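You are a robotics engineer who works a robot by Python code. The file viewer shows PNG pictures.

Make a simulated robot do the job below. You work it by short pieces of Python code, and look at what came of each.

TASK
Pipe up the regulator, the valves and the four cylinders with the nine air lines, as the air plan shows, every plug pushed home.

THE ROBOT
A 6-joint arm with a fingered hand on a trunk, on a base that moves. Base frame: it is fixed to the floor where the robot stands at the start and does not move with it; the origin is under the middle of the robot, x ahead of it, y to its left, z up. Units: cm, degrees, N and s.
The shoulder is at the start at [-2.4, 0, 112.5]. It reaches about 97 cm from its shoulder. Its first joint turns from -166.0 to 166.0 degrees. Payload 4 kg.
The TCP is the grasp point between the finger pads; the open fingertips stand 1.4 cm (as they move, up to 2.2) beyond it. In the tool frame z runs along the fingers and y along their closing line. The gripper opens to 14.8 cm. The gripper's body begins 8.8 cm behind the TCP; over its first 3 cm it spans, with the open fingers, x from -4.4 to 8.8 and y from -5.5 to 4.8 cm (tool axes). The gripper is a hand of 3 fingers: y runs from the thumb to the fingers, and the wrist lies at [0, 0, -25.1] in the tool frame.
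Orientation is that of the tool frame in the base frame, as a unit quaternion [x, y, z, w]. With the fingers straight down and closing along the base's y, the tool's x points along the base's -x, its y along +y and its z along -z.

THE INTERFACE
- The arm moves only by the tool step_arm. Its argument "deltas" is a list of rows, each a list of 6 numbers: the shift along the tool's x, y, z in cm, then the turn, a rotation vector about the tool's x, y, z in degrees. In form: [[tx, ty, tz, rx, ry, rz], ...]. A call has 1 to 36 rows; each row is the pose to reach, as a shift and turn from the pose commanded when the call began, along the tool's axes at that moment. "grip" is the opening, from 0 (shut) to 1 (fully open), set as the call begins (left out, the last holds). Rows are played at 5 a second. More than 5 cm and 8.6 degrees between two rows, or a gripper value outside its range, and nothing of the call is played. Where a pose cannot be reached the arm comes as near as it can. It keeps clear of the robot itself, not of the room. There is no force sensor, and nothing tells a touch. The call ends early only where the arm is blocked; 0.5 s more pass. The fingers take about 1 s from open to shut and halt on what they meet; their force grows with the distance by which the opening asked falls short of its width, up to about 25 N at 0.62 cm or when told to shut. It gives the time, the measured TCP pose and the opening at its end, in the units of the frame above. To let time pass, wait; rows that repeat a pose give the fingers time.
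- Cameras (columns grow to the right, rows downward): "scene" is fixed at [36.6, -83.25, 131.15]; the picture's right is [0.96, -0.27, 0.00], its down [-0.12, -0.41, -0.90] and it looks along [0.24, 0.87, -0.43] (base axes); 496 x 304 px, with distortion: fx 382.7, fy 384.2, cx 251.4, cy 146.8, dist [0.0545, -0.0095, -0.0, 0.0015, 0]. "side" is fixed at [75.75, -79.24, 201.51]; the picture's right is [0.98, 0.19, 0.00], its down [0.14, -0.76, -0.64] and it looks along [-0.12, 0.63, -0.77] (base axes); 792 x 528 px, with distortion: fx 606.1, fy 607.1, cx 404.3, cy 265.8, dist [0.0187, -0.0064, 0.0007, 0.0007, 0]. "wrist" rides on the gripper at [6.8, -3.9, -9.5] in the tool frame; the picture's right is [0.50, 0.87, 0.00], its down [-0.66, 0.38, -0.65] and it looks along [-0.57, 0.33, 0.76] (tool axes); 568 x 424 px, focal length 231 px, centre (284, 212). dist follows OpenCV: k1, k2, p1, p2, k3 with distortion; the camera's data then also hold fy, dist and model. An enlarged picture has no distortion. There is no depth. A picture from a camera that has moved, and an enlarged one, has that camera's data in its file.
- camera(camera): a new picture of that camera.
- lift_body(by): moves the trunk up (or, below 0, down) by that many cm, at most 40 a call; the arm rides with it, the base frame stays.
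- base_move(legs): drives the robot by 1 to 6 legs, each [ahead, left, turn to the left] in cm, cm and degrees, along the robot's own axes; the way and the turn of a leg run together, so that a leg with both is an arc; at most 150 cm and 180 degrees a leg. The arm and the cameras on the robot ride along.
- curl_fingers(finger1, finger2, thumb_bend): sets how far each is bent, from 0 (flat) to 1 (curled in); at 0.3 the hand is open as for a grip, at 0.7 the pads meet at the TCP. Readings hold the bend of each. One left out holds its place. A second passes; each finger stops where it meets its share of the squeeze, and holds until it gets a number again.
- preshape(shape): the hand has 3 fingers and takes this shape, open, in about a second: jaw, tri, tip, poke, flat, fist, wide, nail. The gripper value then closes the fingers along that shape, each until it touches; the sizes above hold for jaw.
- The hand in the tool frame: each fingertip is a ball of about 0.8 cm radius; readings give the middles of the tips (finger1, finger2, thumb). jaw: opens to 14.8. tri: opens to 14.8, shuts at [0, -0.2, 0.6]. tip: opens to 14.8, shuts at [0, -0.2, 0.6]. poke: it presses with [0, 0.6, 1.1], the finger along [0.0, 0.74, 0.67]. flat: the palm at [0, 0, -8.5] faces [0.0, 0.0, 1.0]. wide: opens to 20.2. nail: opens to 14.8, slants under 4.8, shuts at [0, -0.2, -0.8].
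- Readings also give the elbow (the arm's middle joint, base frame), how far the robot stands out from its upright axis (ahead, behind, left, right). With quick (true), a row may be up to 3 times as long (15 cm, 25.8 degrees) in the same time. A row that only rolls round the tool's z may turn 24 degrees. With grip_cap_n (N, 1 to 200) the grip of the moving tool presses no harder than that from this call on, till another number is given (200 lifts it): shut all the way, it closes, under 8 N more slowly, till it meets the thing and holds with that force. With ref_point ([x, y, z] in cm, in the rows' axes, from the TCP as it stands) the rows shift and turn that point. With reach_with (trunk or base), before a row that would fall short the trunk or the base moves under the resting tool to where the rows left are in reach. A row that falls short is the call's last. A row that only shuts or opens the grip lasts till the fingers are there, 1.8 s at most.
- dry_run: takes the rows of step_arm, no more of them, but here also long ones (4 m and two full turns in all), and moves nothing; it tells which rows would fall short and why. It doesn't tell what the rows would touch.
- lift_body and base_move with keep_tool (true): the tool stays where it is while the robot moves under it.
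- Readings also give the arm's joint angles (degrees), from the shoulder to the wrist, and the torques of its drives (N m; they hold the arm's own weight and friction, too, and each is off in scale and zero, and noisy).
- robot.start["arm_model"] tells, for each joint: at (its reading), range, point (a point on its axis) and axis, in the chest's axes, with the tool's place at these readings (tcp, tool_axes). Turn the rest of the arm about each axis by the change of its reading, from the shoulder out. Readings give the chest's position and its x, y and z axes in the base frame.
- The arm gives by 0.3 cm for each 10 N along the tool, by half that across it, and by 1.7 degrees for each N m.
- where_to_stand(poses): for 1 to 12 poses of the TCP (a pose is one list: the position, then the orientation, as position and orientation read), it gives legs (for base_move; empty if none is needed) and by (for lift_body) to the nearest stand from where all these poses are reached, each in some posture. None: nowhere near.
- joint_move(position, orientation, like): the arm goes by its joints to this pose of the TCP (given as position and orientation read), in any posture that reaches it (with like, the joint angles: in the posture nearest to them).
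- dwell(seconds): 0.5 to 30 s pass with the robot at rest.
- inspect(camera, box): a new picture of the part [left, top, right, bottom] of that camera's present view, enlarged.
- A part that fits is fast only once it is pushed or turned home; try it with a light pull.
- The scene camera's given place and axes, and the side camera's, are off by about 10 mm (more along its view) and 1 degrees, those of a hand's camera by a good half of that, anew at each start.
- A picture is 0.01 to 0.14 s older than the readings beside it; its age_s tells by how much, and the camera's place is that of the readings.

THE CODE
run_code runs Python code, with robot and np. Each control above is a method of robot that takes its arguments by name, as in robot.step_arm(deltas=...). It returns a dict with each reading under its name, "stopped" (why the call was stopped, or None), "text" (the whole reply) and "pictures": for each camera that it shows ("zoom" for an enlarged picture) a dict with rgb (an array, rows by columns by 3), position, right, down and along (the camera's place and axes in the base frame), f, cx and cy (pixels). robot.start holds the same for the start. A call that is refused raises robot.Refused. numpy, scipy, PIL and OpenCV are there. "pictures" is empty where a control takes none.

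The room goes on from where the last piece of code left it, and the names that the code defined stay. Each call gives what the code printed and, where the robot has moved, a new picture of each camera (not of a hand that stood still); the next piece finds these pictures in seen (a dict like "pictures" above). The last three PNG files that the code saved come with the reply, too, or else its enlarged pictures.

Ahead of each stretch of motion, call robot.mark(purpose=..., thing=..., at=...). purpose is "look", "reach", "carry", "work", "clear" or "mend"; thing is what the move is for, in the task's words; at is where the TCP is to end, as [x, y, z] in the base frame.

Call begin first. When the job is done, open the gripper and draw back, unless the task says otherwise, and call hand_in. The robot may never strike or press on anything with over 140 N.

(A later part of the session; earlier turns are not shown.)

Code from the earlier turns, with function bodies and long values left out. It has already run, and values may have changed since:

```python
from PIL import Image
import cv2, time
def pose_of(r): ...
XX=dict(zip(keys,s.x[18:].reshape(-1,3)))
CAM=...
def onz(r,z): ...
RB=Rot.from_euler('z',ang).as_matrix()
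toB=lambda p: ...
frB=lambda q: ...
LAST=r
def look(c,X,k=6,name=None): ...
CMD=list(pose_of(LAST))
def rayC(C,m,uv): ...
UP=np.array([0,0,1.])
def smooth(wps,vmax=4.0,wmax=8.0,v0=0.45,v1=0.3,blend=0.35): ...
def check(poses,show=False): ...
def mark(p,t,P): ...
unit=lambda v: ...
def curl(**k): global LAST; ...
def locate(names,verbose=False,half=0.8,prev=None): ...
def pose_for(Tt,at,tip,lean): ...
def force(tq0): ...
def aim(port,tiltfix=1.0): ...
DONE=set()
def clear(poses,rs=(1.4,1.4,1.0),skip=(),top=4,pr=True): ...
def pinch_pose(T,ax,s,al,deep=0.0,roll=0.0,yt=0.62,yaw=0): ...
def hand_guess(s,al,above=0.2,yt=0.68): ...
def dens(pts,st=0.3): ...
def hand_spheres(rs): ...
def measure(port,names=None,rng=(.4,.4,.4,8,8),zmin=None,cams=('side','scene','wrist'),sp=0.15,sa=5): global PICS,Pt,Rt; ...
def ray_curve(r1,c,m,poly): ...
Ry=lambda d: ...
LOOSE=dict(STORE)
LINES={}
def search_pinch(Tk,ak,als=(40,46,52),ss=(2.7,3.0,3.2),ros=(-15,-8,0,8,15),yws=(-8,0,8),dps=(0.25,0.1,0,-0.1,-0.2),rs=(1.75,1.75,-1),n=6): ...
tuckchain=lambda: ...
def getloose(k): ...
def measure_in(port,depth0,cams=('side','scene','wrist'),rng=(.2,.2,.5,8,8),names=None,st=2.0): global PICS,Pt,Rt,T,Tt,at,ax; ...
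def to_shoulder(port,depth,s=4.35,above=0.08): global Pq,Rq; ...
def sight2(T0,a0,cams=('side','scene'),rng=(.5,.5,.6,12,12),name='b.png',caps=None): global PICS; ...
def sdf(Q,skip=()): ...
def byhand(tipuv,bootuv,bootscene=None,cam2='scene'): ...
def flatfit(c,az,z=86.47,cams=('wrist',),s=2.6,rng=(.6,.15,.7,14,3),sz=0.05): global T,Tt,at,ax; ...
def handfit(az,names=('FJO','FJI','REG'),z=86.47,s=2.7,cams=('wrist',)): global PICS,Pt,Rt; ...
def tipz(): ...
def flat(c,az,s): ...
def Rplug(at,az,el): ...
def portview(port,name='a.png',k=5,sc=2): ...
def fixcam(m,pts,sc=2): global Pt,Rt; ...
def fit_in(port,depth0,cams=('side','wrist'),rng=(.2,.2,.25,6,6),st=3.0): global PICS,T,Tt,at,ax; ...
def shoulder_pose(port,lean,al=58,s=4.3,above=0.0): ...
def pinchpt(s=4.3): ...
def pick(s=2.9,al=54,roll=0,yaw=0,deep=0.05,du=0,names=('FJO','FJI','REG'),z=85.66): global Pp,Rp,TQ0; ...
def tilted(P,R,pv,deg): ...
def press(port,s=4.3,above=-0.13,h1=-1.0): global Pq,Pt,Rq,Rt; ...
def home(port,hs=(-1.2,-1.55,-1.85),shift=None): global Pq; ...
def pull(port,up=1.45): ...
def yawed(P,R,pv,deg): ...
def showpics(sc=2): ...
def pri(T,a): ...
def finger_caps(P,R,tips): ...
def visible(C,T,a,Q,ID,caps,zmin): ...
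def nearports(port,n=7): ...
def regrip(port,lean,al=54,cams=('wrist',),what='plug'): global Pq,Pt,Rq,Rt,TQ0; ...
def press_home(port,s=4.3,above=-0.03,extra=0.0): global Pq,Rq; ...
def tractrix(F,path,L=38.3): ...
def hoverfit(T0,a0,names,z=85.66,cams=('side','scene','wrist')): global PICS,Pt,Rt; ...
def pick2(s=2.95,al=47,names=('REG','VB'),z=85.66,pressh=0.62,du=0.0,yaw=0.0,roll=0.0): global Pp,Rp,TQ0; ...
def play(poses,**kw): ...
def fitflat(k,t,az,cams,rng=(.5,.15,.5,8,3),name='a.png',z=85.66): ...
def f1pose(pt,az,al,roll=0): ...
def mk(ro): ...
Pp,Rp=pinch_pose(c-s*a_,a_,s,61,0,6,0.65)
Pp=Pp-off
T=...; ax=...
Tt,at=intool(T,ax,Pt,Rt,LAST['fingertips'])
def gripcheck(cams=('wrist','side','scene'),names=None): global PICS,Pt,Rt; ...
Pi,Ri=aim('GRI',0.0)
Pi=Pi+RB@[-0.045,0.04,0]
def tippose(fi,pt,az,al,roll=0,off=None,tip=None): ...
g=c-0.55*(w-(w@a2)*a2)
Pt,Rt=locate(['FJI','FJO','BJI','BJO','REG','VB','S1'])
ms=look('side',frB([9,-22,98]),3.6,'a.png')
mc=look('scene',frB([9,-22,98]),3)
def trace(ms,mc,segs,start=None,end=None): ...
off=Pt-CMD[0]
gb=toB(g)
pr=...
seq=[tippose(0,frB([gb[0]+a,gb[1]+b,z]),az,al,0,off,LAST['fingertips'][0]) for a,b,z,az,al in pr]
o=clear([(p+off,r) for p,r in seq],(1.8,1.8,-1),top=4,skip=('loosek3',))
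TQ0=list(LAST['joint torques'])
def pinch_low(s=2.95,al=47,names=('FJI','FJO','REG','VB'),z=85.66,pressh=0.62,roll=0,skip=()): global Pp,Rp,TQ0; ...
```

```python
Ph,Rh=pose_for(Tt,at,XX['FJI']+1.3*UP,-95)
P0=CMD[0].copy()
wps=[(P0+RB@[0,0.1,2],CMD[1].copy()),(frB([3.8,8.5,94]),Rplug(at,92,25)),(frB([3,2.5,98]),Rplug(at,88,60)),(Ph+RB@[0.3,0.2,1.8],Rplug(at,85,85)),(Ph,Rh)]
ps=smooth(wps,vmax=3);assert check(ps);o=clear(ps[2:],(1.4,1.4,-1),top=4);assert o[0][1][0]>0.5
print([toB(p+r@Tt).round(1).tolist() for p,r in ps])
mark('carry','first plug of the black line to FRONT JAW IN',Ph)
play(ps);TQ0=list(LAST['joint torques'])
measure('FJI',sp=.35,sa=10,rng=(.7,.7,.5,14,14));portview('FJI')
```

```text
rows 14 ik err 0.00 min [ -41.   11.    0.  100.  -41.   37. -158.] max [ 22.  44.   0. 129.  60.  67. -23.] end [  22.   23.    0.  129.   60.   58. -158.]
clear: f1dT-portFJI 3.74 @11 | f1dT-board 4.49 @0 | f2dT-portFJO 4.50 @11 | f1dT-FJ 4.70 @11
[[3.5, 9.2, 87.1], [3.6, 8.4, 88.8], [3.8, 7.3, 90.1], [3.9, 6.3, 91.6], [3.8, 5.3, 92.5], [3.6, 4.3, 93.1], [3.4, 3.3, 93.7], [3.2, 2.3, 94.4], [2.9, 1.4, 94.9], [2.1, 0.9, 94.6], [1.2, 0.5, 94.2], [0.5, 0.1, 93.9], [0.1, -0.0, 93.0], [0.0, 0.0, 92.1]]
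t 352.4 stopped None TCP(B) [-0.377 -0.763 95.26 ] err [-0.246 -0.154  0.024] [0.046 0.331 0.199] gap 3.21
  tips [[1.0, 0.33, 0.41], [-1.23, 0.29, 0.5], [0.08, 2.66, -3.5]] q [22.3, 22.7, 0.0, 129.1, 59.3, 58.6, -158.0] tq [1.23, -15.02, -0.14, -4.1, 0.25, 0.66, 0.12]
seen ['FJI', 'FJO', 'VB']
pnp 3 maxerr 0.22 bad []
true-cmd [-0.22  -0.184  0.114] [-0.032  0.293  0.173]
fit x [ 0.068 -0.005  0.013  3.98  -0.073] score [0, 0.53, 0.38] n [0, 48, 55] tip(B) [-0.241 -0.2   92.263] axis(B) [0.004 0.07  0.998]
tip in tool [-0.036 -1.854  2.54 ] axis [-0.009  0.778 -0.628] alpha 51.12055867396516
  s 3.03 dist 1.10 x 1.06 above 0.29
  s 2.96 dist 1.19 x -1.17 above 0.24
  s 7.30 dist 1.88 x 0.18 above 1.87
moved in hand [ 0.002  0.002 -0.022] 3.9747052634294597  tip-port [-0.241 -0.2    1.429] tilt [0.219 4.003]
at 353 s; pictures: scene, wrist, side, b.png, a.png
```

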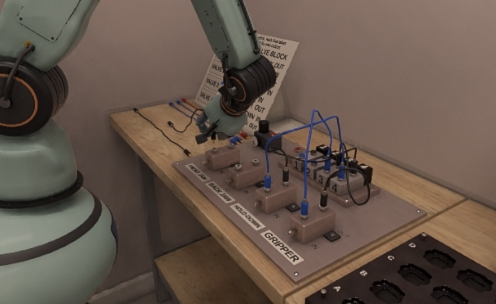

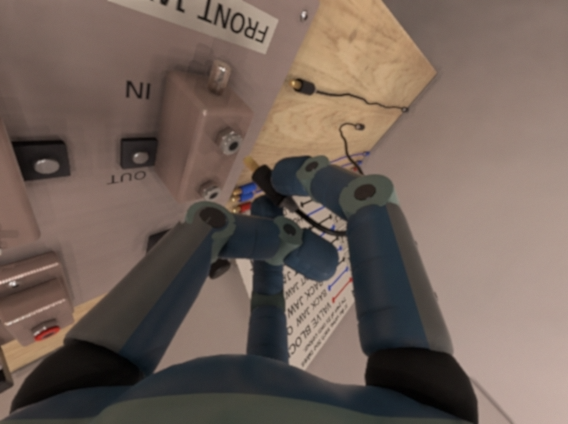

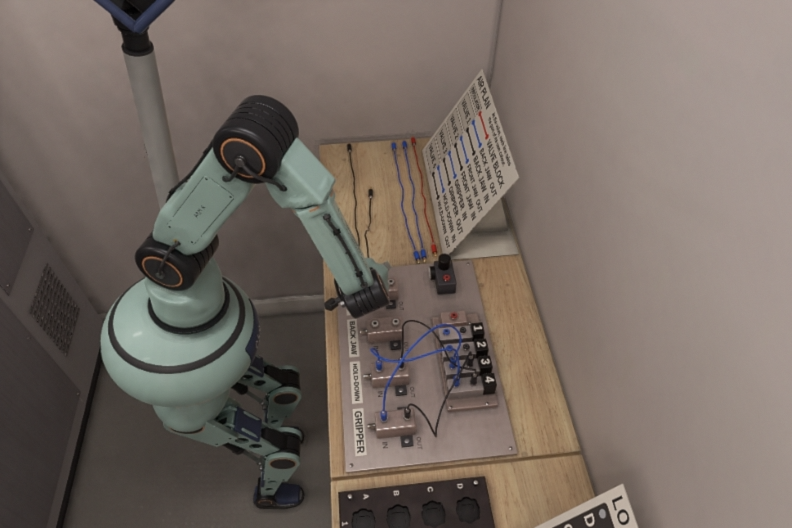

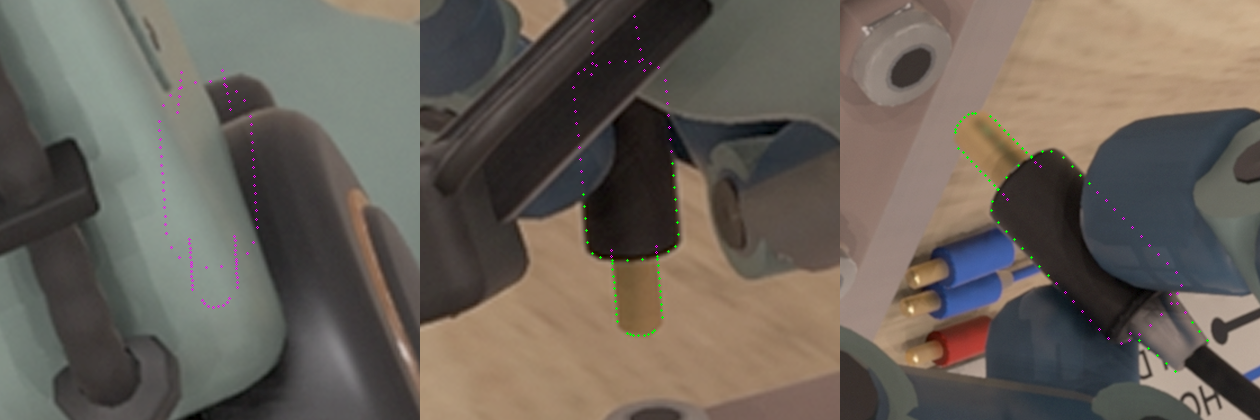

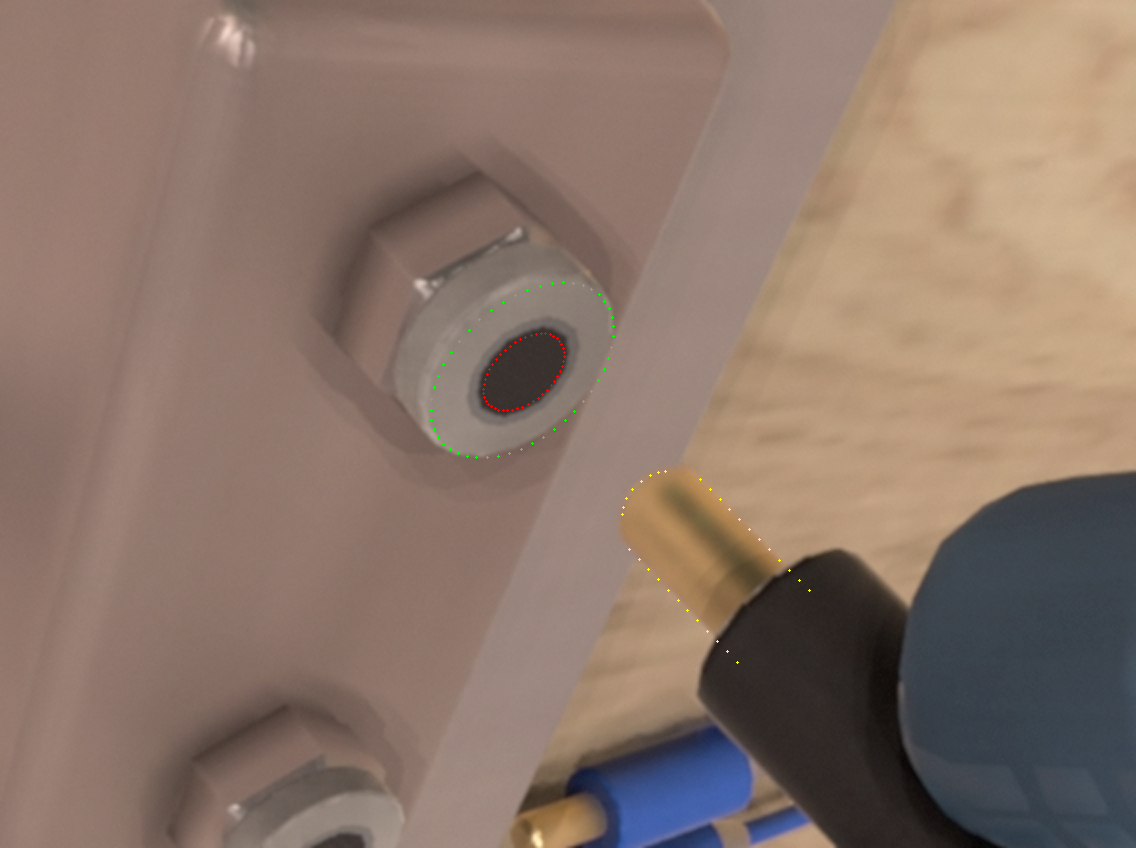

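```python
def step1(port,what,cams=('side','scene','wrist')):
    global Pi,Ri
    Pi,Ri=aim(port);mark('work',what,Pi-0.85*UP)
    play([(Pi+UP*h,Ri) for h in (0.9,0.45,0.3)]);print(force(TQ0))
    measure(port,sp=.15,sa=3,rng=(.3,.3,.3,6,6),cams=cams);portview(port)
def step2(port,cams=('side','scene','wrist'),tf=0.0):
    global Pi,Ri
    Pi,Ri=aim(port,tf)
    play([(Pi+UP*h,Ri) for h in (0.2,-0.15)]);print(force(TQ0))
    measure(port,sp=.1,sa=3,rng=(.3,.3,.3,6,6),cams=cams,zmin=XX[port][2]+.08);portview(port)
def step3(port,cams=('side','scene','wrist'),trim=(0,0)):
    global Pi,Pt,Rt
    Pi=Pi+RB@[trim[0],trim[1],0]
    play([(Pi+UP*h,Ri) for h in (-0.35,-0.65,-0.85)]);print(force(TQ0))
    Pt,Rt=locate(nearports(port));fit_in(port,0.55,cams=cams)
step1('FJI','first plug of the black line: push into FRONT JAW IN',('scene','wrist'))
```

```text
t 353.9 stopped None TCP(B) [-0.295 -0.631 94.03 ] err [-0.394 -0.016 -0.041] [-0.034  0.329  0.22 ] gap 3.24
  tips [[1.0, 0.33, 0.41], [-1.23, 0.29, 0.5], [-0.02, 2.77, -3.51]] q [23.5, 27.1, 0.0, 127.8, 61.4, 61.2, -162.1] tq [0.51, -15.87, -0.33, -4.04, 0.23, 0.63, 0.11]
[-0.095 -0.588  0.446]
seen []
true-cmd [-0.284 -0.133 -0.013] [-0.083  0.425  0.181]
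fit x [ 0.047  0.035 -0.034  0.702  0.634] score [0.47, 0.44] n [44, 54] tip(B) [-0.049  0.088 90.985] axis(B) [0.014 0.013 1.   ]
tip in tool [-0.055 -1.86   2.587] axis [-0.02   0.786 -0.617] alpha 51.87263795581563
  s 3.05 dist 1.17 x 1.11 above 0.36
  s 3.00 dist 1.16 x -1.12 above 0.31
  s 7.40 dist 1.94 x 0.18 above 1.94
moved in hand [-0.02  -0.005  0.047] 0.9458881955890517  tip-port [-0.049  0.088  0.152] tilt [0.778 0.753]
at 354 s; pictures: scene, wrist, side, b.png, a.png
```

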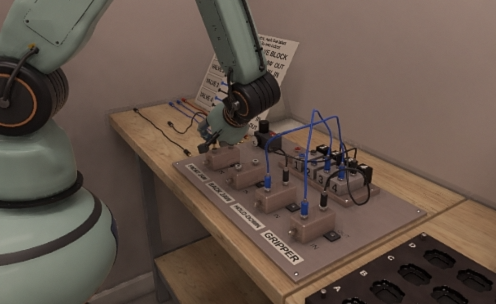

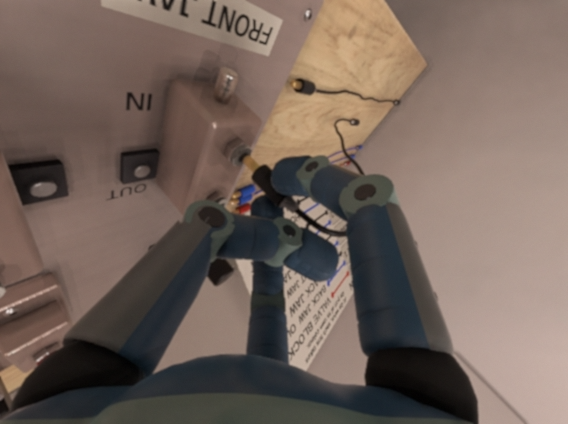

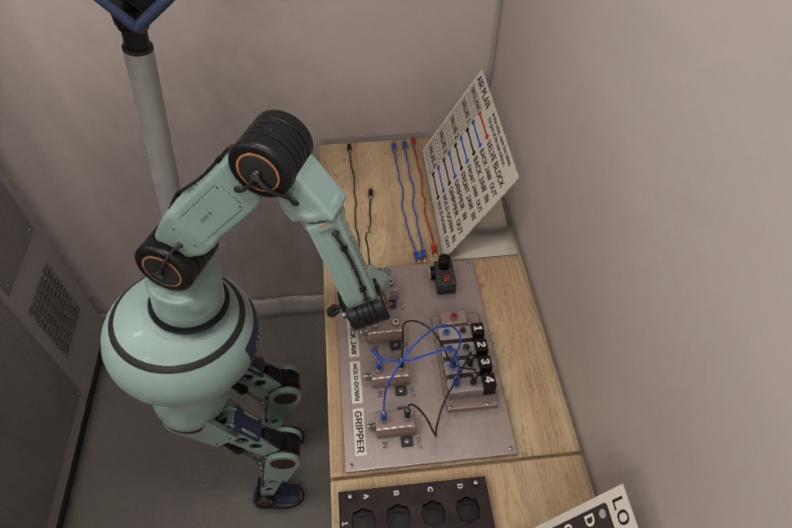

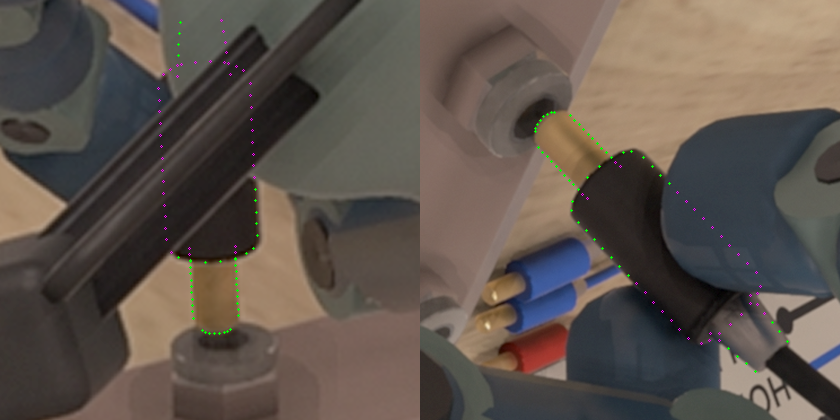

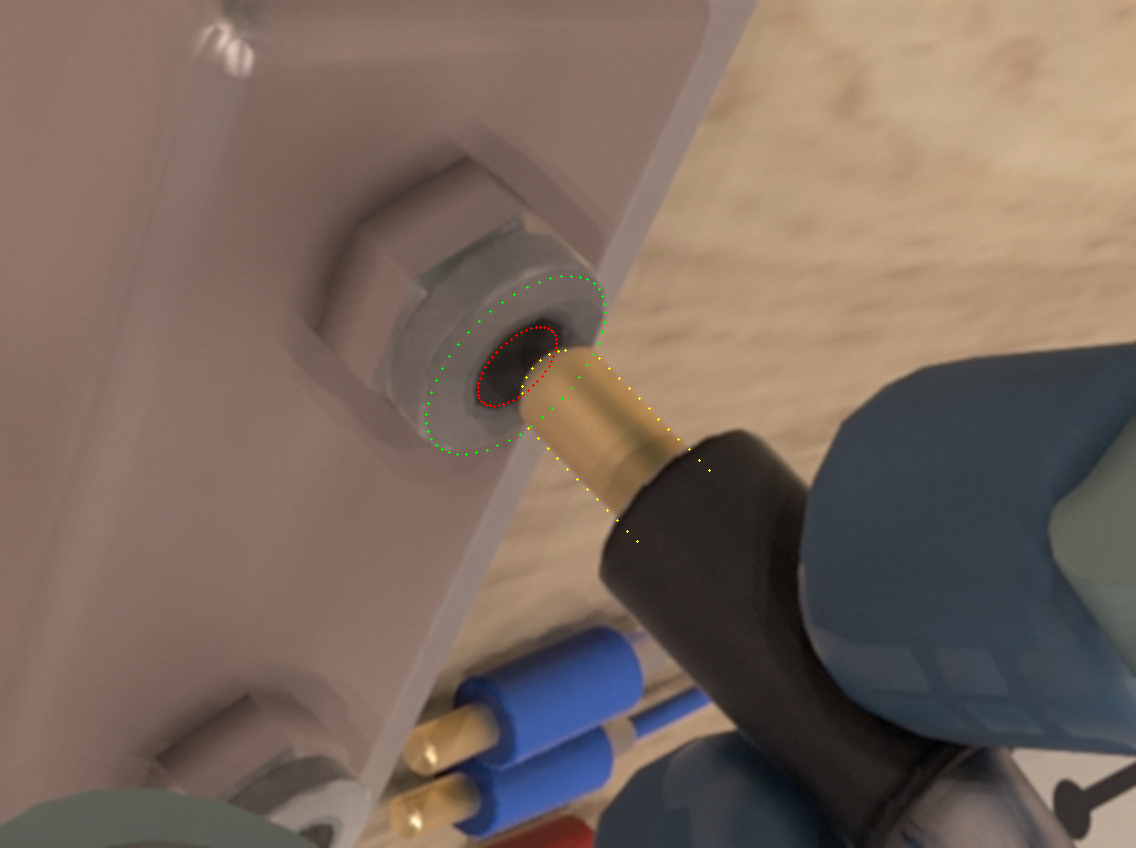

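```python
Pi,Ri=aim('FJI',0.0)
play([(Pi+UP*h,Ri) for h in (0.12,-0.15)]);print(force(TQ0))
measure('FJI',sp=.1,sa=3,rng=(.3,.3,.3,6,6),cams=('scene','wrist'),zmin=XX['FJI'][2]+.08);portview('FJI')
```

```text
t 354.9 stopped None TCP(B) [-0.013 -0.633 93.79 ] err [-0.161  0.069  0.021] [-0.034  0.329  0.22 ] gap 3.24
  tips [[1.0, 0.33, 0.41], [-1.23, 0.29, 0.5], [-0.02, 2.77, -3.51]] q [23.5, 27.6, 0.0, 127.6, 61.5, 61.1, -162.4] tq [1.06, -15.54, -0.1, -3.62, 0.24, 0.56, 0.08]
[ 0.056 -0.48   0.804]
seen []
true-cmd [-0.262 -0.071 -0.08 ] [-0.189  0.358  0.177]
fit x [ 0.044  0.04  -0.003 -0.876 -0.882] score [0.37, 0.41] n [32, 42] tip(B) [ 0.084  0.118 90.611] axis(B) [-0.003 -0.     1.   ]
tip in tool [-0.109 -1.822  2.642] axis [-0.005  0.776 -0.63 ] alpha 50.928582863238844
  s 3.07 dist 1.19 x 1.13 above 0.38
  s 3.00 dist 1.15 x -1.10 above 0.33
  s 7.44 dist 1.89 x 0.13 above 1.88
moved in hand [-0.054  0.038  0.054] 1.2427684337540224  tip-port [ 0.084  0.118 -0.222] tilt [-0.17  -0.017]
at 355 s; pictures: scene, wrist, side, b.png, a.png
```

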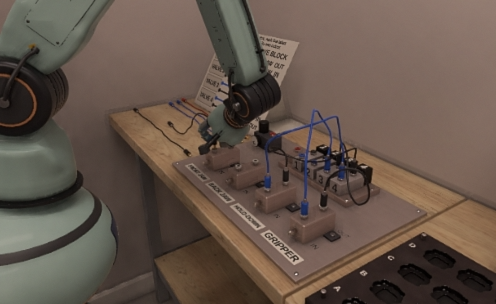

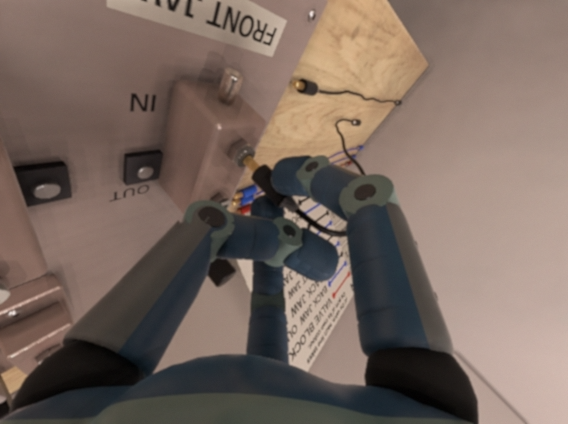

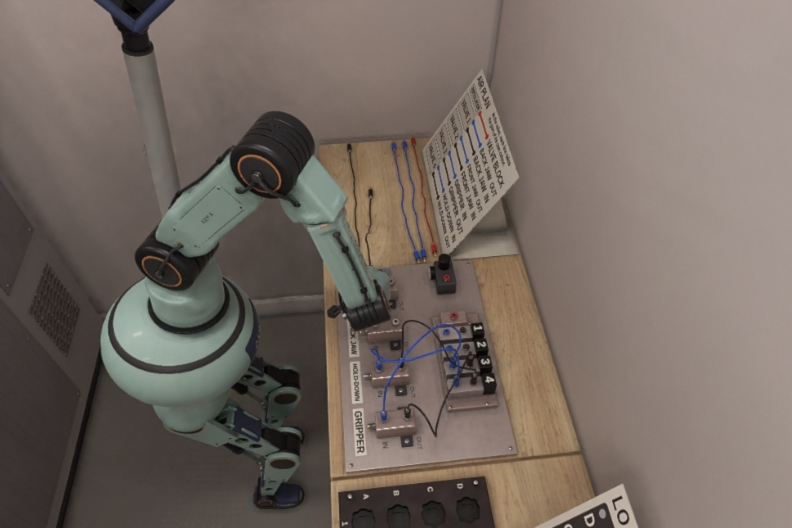

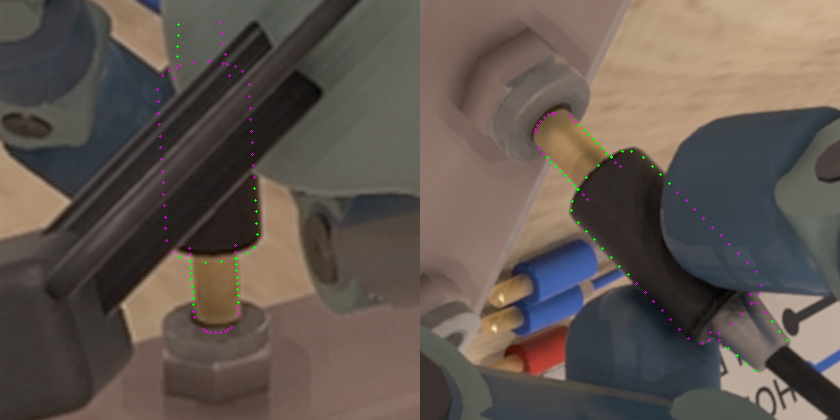

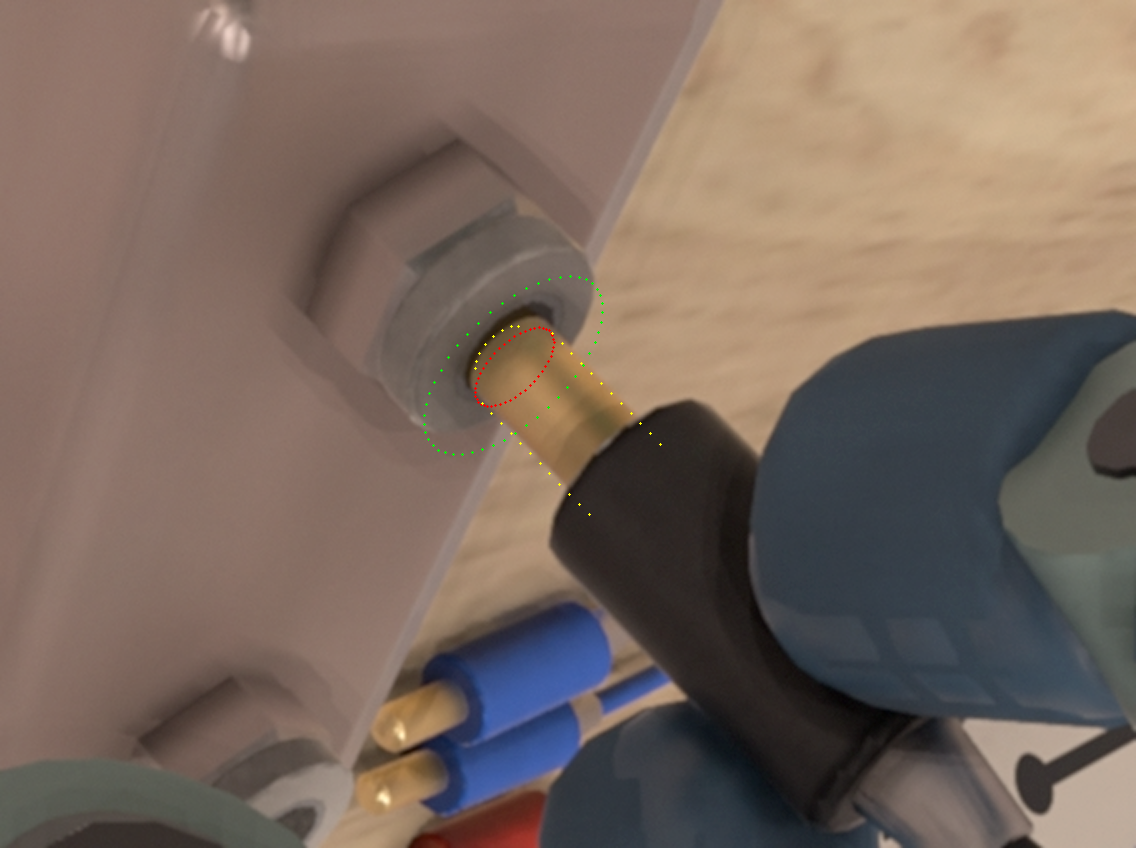

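```python
step3('FJI',('scene','wrist'));portview('FJI')
```

```text
t 356.2 stopped None TCP(B) [ 0.09  -0.738 93.26 ] err [-0.057 -0.036  0.191] [0.067 0.31  0.215] gap 3.32
  tips [[0.98, 0.3, 0.37], [-1.19, 0.22, 0.46], [0.02, 2.72, -3.58]] q [23.5, 28.5, 0.0, 127.3, 61.8, 60.9, -163.0] tq [0.9, -14.19, -0.42, -3.82, 0.08, -0.37, 0.14]
[-0.534 -0.22   5.382]
seen []
true-cmd [-0.257 -0.126  0.211] [-0.003  0.431  0.196]
fit x [ 0.028  0.04  -0.062  1.199  2.261] score [0.41, 0.39] n [23, 33] tip(B) [-0.007  0.003 90.223] axis(B) [0.039 0.021 0.999]
tip in tool [-0.023 -1.855  2.57 ] axis [-0.045  0.792 -0.608] alpha 52.53590860972092
  s 3.00 dist 1.22 x 1.14 above 0.43
  s 2.98 dist 1.11 x -1.03 above 0.41
  s 7.36 dist 2.13 x 0.37 above 2.09
tip-port [-0.007  0.003 -0.611] tilt [2.259 1.198]
at 356 s; pictures: scene, wrist, side, b.png, a.png
```

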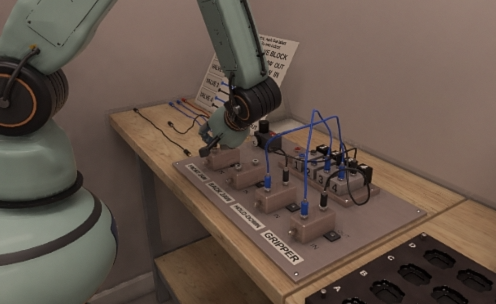

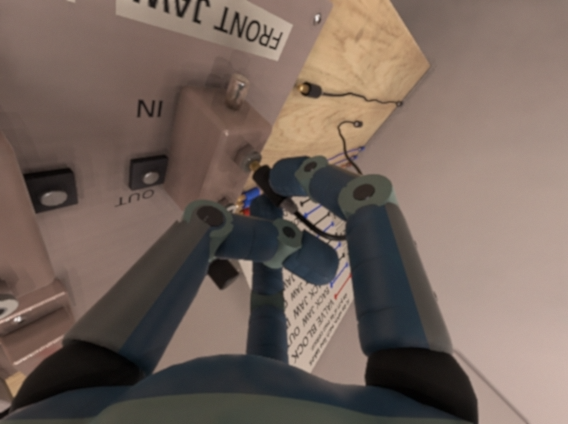

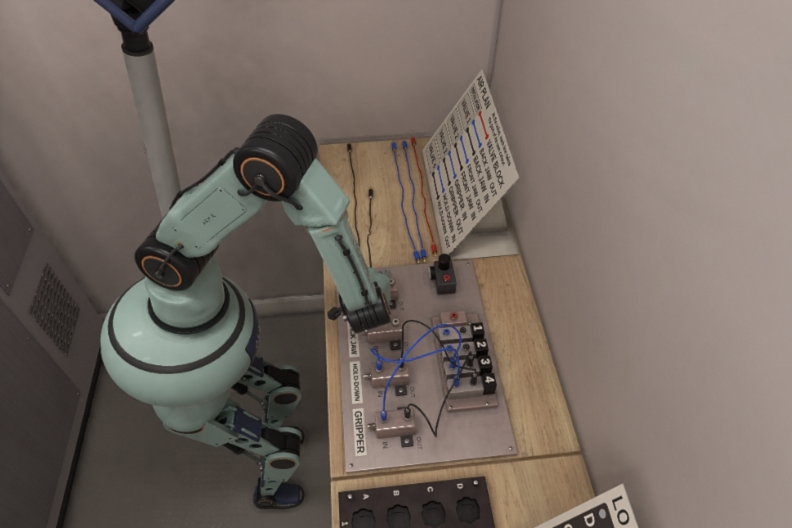

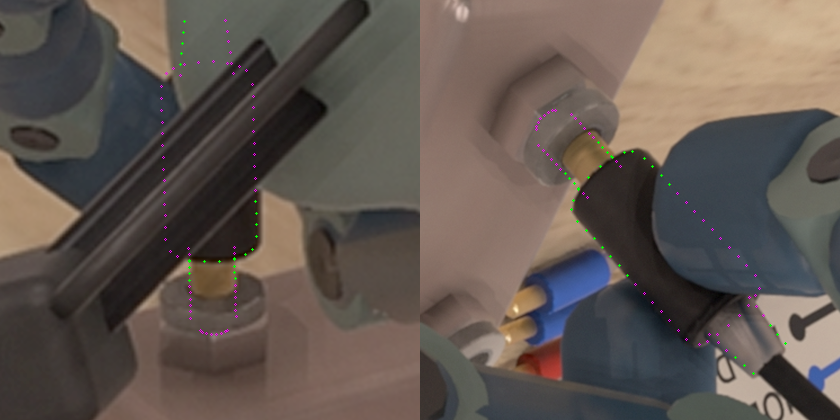

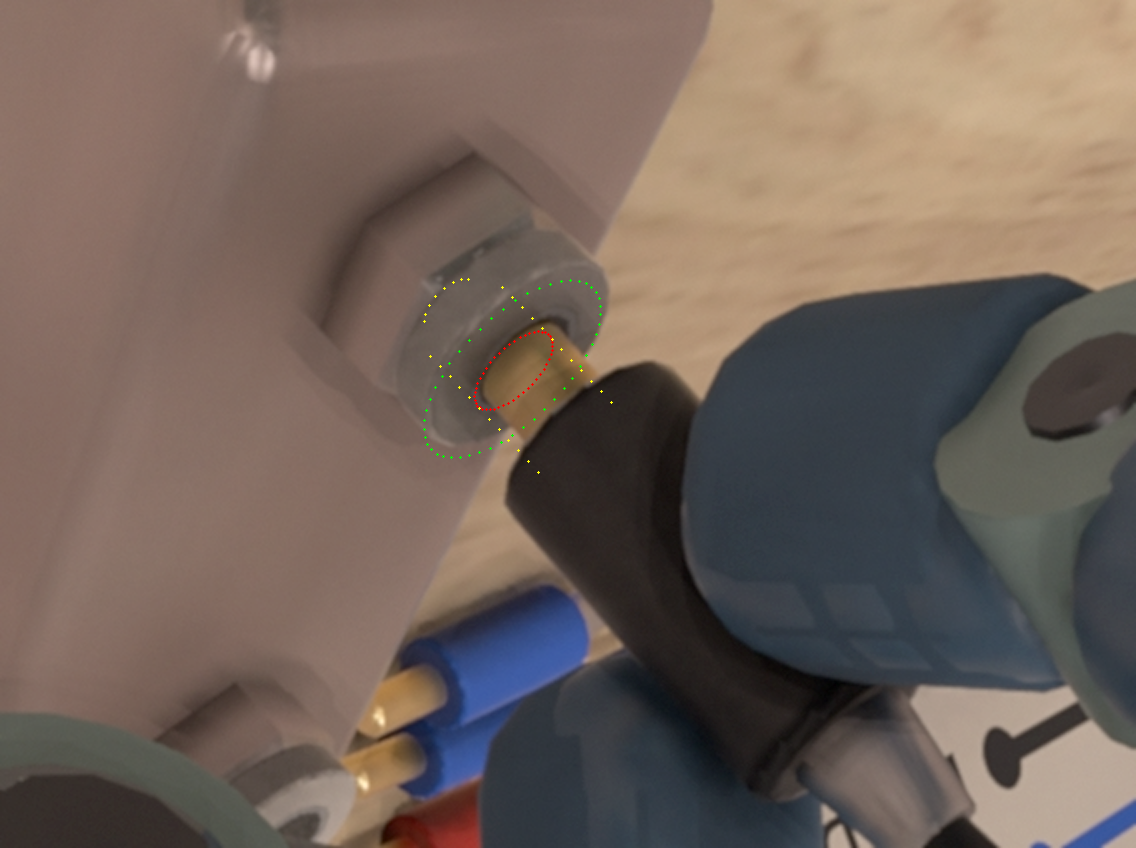

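```python
regrip('FJI',-95,54,('scene','wrist'),'first plug of the black line')
```

```text
rows 3 ik err 0.00 min [  24.   28.    0.  127.   63.   62. -163.] max [  24.   29.    0.  127.   63.   64. -162.] end [  24.   28.    0.  127.   63.   64. -162.]
clear: f2dT-portFJO 2.89 @0 | f1dT-FJ 3.30 @0 | thp-portBJI 4.04 @0
t 357.4 None bend [0.64, 0.64, 0.98] tips [[1.71, 0.86, 0.62], [-1.77, 0.81, 0.59], [0.06, 2.75, -3.45]] err [-0.144  0.022 -0.009] tq [1.35, -15.76, -0.4, -4.02, 0.17, 0.62, 0.08]
t 358.5 stopped None TCP(B) [ 0.201 -0.343 94.49 ] err [-0.166  0.033  0.122] [ 0.137  0.404 -0.205] gap 3.25
  tips [[1.71, 0.86, 0.62], [-1.54, 0.86, 0.62], [0.06, 2.75, -3.45]] q [24.1, 28.4, 0.0, 127.0, 62.4, 64.0, -161.9] tq [1.41, -15.16, -0.37, -3.87, 0.19, 0.72, 0.06]
seen []
true-cmd [-0.131 -0.144  0.131] [ 0.264  0.414 -0.094]
fit x [-0.055  0.027  0.087 -2.212  0.739] score [0.57, 0.45] n [31, 60] tip(B) [ 0.011 -0.009 90.311] axis(B) [ 0.013 -0.039  0.999]
tip in tool [ 0.237 -3.113  2.847] axis [-0.009  0.789 -0.614] alpha 52.09217576977886
  s 4.49 dist 1.66 x 1.51 above -0.68
  s 4.52 dist 1.87 x -1.74 above -0.68
  s 8.50 dist 1.37 x -0.10 above 1.37
tip-port [ 0.011 -0.009 -0.522] tilt [ 0.738 -2.21 ]
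pinch point: s 4.33 above -0.40 side -0.20
at 358 s; pictures: scene, wrist, side, b.png
```

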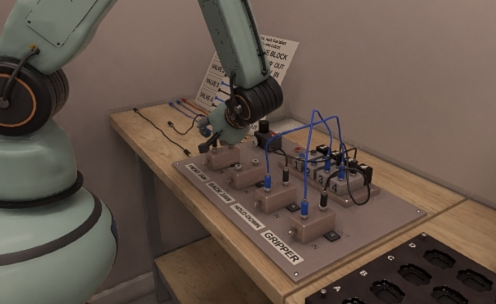

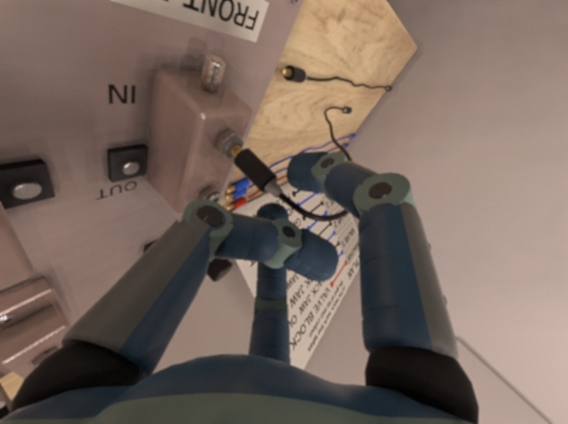

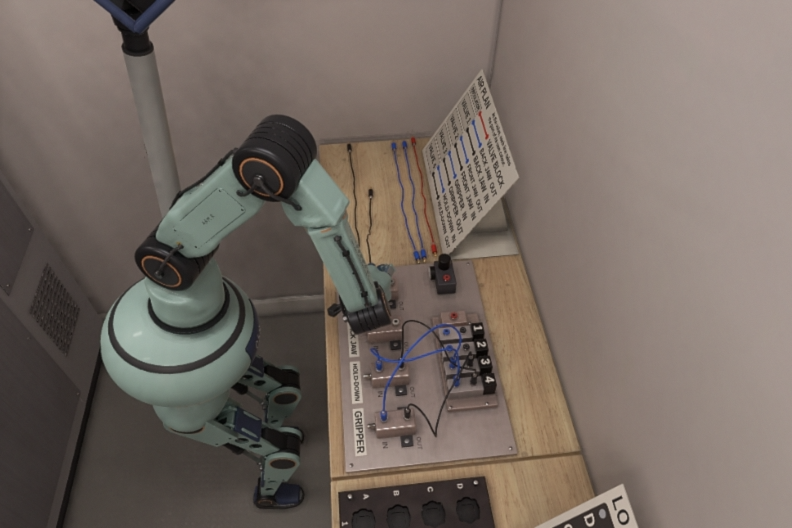

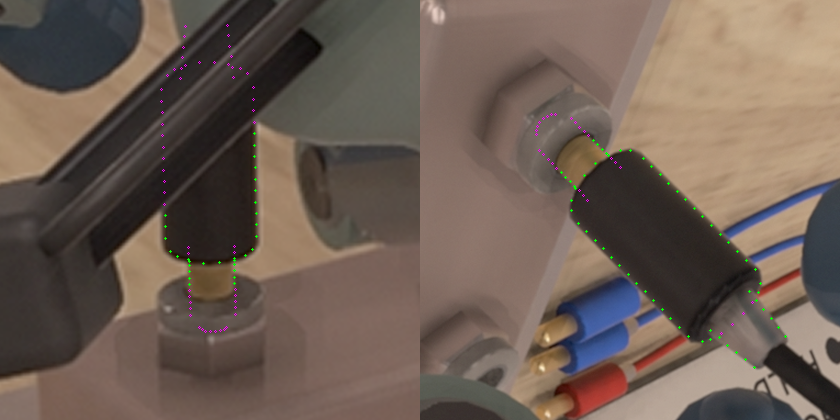

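```python
ax=unit(ax+UP);press_home('FJI')
```

```text
t 359.1 stopped None TCP(B) [-0.147 -0.728 94.36 ] err [-0.254 -0.086  0.035] [ 0.137  0.404 -0.205] gap 3.25
  tips [[1.71, 0.86, 0.62], [-1.54, 0.86, 0.62], [0.06, 2.75, -3.45]] q [24.5, 28.5, 0.0, 127.2, 62.3, 64.0, -162.4] tq [1.55, -15.73, -0.05, -4.05, 0.07, 0.72, 0.12]
t 360.1 None bend [0.71, 0.71, 1.0] tips [[0.84, 0.21, 0.4], [-0.76, 0.2, 0.31], [-0.01, 2.67, -3.72]] err [-0.091  0.073  0.065] tq [2.17, -14.9, -0.17, -3.99, -0.1, -0.21, 0.13]
t 361.8 stopped None TCP(B) [-0.142 -0.814 93.19 ] err [-0.222 -0.236  0.713] [ 0.74   0.287 -0.211] gap 2.95
  tips [[0.79, 0.98, 0.5], [-0.9, 1.06, 0.41], [0.01, 2.73, -3.6]] q [24.7, 30.9, 0.0, 126.9, 63.2, 63.6, -164.6] tq [1.55, -8.26, -0.29, -2.42, -1.16, -3.84, 0.13]
F [ 1.059  1.021 22.565]
at 362 s; pictures: scene, wrist, side, a.png
```

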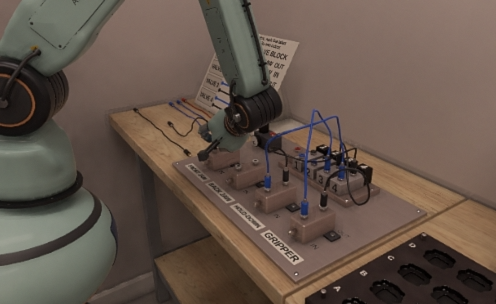

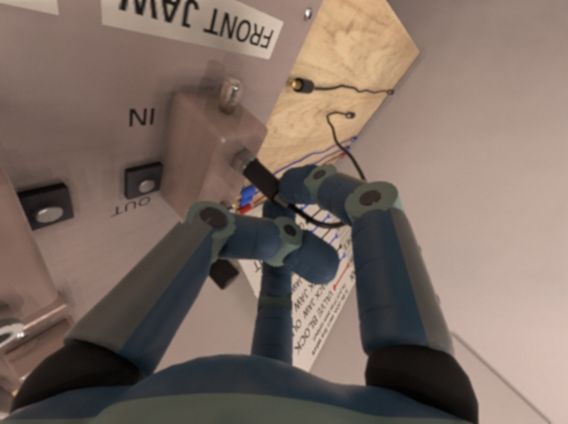

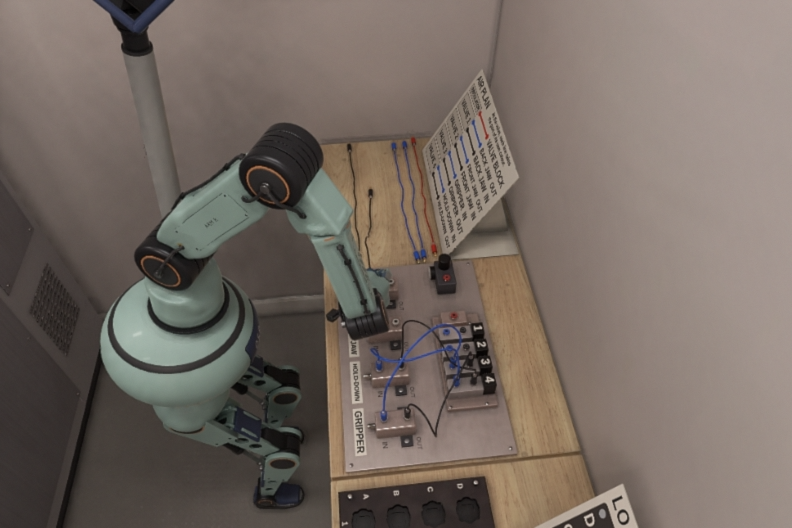

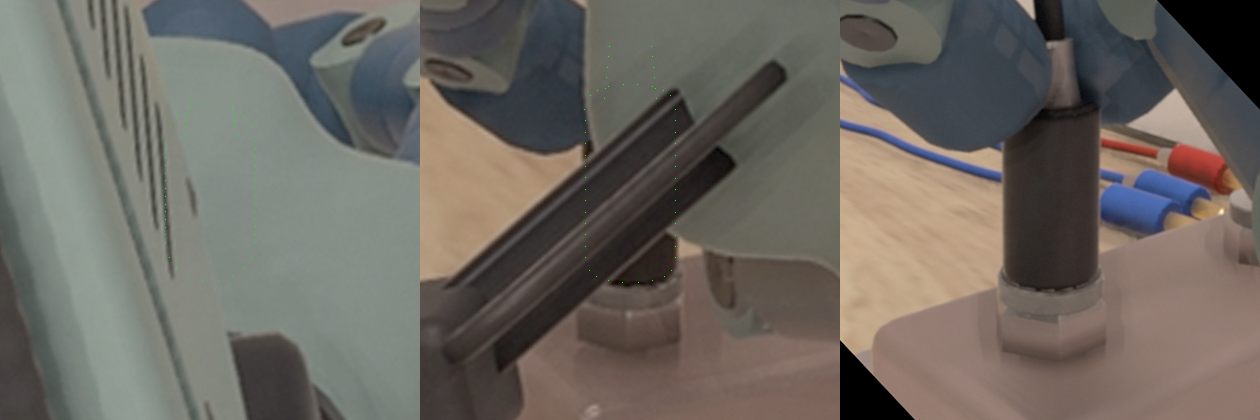

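```python
pull('FJI',1.5)
X=frB([1,33,85.7]);PICS={c:look(c,X,6) for c in ('side','scene')}
Image.fromarray(PICS['side']['rgb']).save('a.png');Image.fromarray(cv2.resize(PICS['scene']['rgb'],None,fx=2,fy=2,interpolation=cv2.INTER_CUBIC)).save('c.png')
```

```text
t 362.8 stopped None TCP(B) [-0.229 -0.348 93.84 ] err [-0.331 -0.019 -0.137] [ 0.127  0.353 -0.103] gap 3.18
  tips [[0.76, 0.09, 0.32], [-0.88, -0.01, 0.26], [-0.03, 2.78, -3.54]] q [24.0, 29.0, 0.0, 127.6, 63.0, 63.4, -163.1] tq [2.14, -16.47, -0.15, -4.26, 0.28, 1.0, 0.06]
F [ 0.141  1.946 -2.911]
at 363 s; pictures: scene, wrist, side, b.png, a.png, c.png
```

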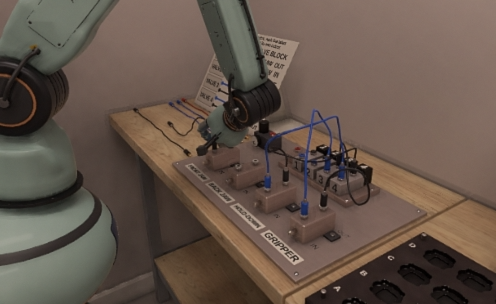

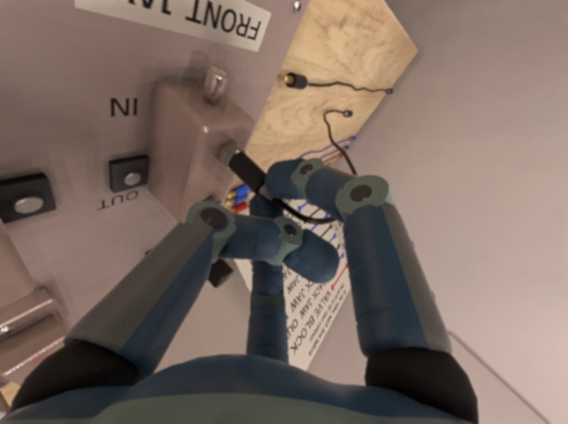

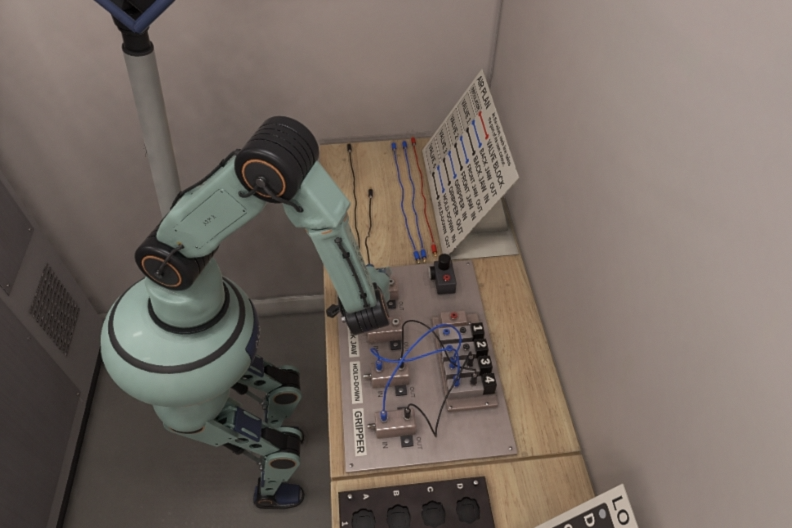

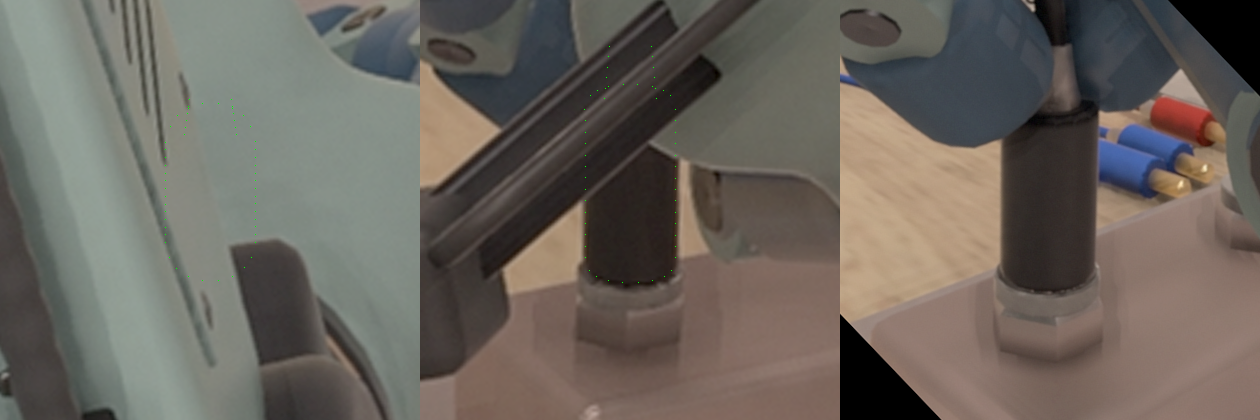

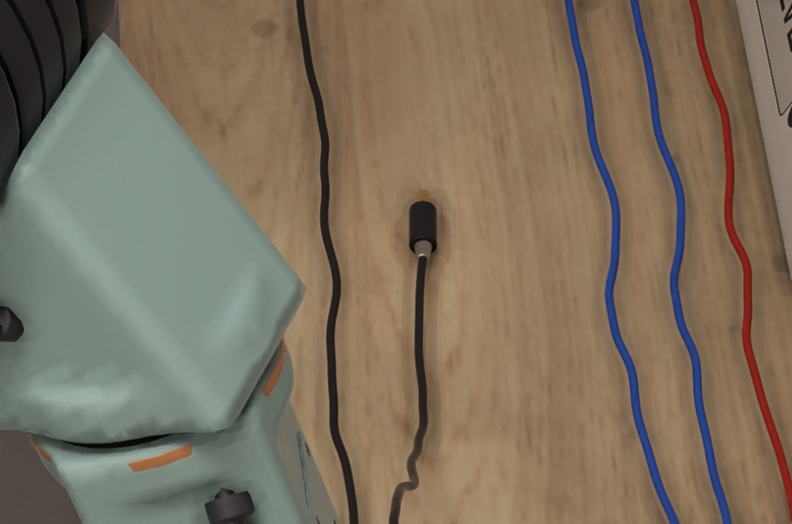

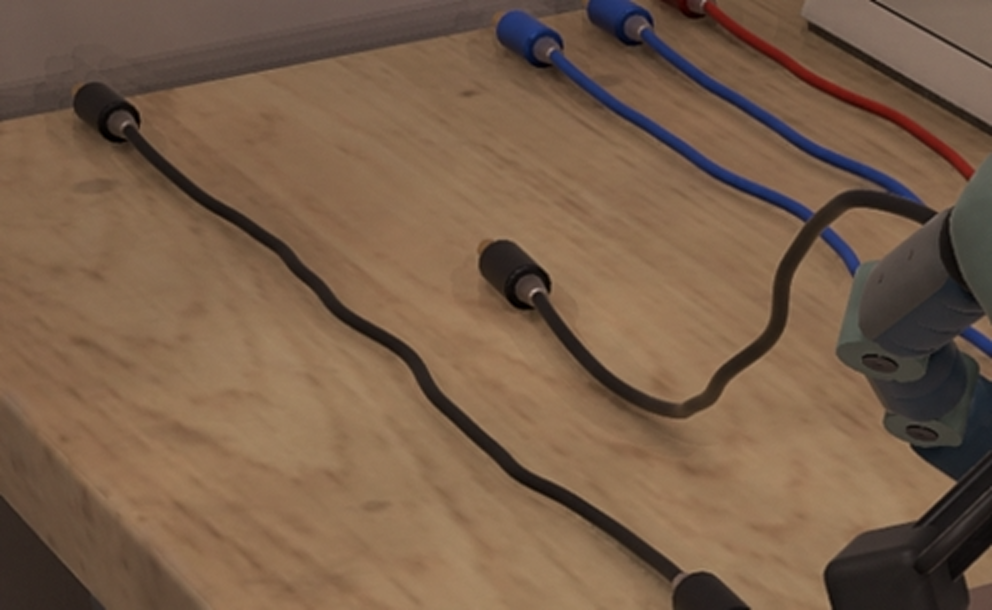

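```python
DONE.add('FJI');Pt,Rt=pose_of(LAST)
def farfit(tipuv,bootuv,cams=('side','scene'),z=85.66,name='a.png'):
    tp=toB(onz(rayC(CAM['side'],PICS['side'],tipuv),z));bt=toB(onz(rayC(CAM['side'],PICS['side'],bootuv),z));az=np.degrees(np.arctan2(*(bt-tp)[1::-1]));print(tp,bt,az)
    tp=bt-4.4*unit(bt-tp);r=fitflat('tmp',tp,az,cams,name=name,z=z,rng=(.3,.15,.5,8,3));LOOSE.pop('tmp');return r
Tf,af=farfit((423,190),(423,257));b=af@RB;azf=np.degrees(np.arctan2(b[1],b[0]));print(azf)
LINES['k3']=dens([[0,0,94],[0,0.8,97],[0,4,98.5],[0,9,96],[0,15,90],[0.7,22,86],[1.5,30,85.4]])
Pg,Rg=pinch_pose(Tf,unit(af*[1,1,0]),2.9,47);Pg=Pg-RB@[0.0,-0.1,0]
P0,R0=CMD[0].copy(),CMD[1].copy();a54=hand_guess(3,54)[1]
wps=[(P0-2.5*R0[:,2],R0),(frB([0,-3,101]),Rplug(a54,75,68)),(frB([1.5,6,105]),Rplug(a54,25,48)),(frB([2,20,102]),Rplug(a54,-45,32)),(Pg+RB@[0,0,6],Rplug(a54,azf+3,2)),(Pg+2.2*UP,Rg)]
ps=smooth(wps,vmax=4);print(check(ps,True));o=clear(ps[1:],(1.8,1.8,-1),top=5)
```

```text
[ 2.515 37.49  85.66 ] [ 2.181 33.07  85.66 ] -94.31465364527986
fit x [ 0.     0.02   0.153 -0.471 -0.361] score [0.47, 0.58] n [72, 62] tip(B) [ 2.49  37.305 85.688] axis(B) [-0.067 -0.998 -0.006]
-93.84408407698008
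rows 29 ik err 0.00 min [ -33.   -5.    0.  107.   -5.   27. -161.] max [ 26.  36.   0. 134.  98.  65.  81.] end [-30.  36.   0. 116.  98.  31.  31.]
[[  26.   27.    0.  127.   60.   65. -161.]
 [  25.   20.    0.  129.   58.   60. -154.]
 [  23.   13.    0.  131.   55.   55. -144.]
 [  20.    6.    0.  132.   49.   50. -132.]
 [  15.    3.    0.  133.   47.   45. -120.]
 [  11.   -0.    0.  134.   44.   40. -105.]
 [   5.   -3.    0.  134.   39.   36.  -89.]
 [  -0.   -4.    0.  134.   30.   33.  -69.]
 [  -6.   -5.    0.  132.   18.   32.  -47.]
 [ -11.   -4.    0.  130.    7.   34.  -25.]
 [ -16.   -3.    0.  127.   -0.   37.   -7.]
 [ -19.   -1.    0.  125.   -3.   38.    5.]
 [ -22.    1.    0.  123.   -5.   40.   17.]
 [ -24.    3.    0.  121.   -5.   42.   27.]
 [ -26.    5.    0.  119.   -5.   44.   37.]
 [ -27.    7.    0.  117.   -5.   46.   46.]
 [ -29.    9.    0.  114.   -4.   48.   55.]
 [ -30.   12.    0.  112.   -3.   49.   63.]
 [ -31.   14.    0.  109.   -1.   51.   71.]
 [ -32.   16.    0.  107.    1.   51.   77.]
 [ -31.   18.    0.  107.    7.   48.   79.]
 [ -31.   20.    0.  108.   14.   44.   81.]
 [ -31.   22.    0.  108.   22.   40.   81.]
 [ -31.   24.    0.  109.   30.   36.   80.]
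 [ -32.   26.    0.  110.   41.   32.   77.]
 [ -33.   28.    0.  112.   55.   28.   70.]
 [ -32.   31.    0.  113.   73.   27.   57.]
 [ -31.   34.    0.  115.   90.   29.   40.]
 [ -30.   36.    0.  116.   98.   31.   31.]]
True
clear: f1dT-linek3 1.43 @0 | f1dT-table 1.77 @27 | f1dT-plugFJI 2.11 @0 | f1dT-portFJI 5.91 @0 | wrist-25-lineb2 6.02 @0
at 363 s; pictures: a.png
```

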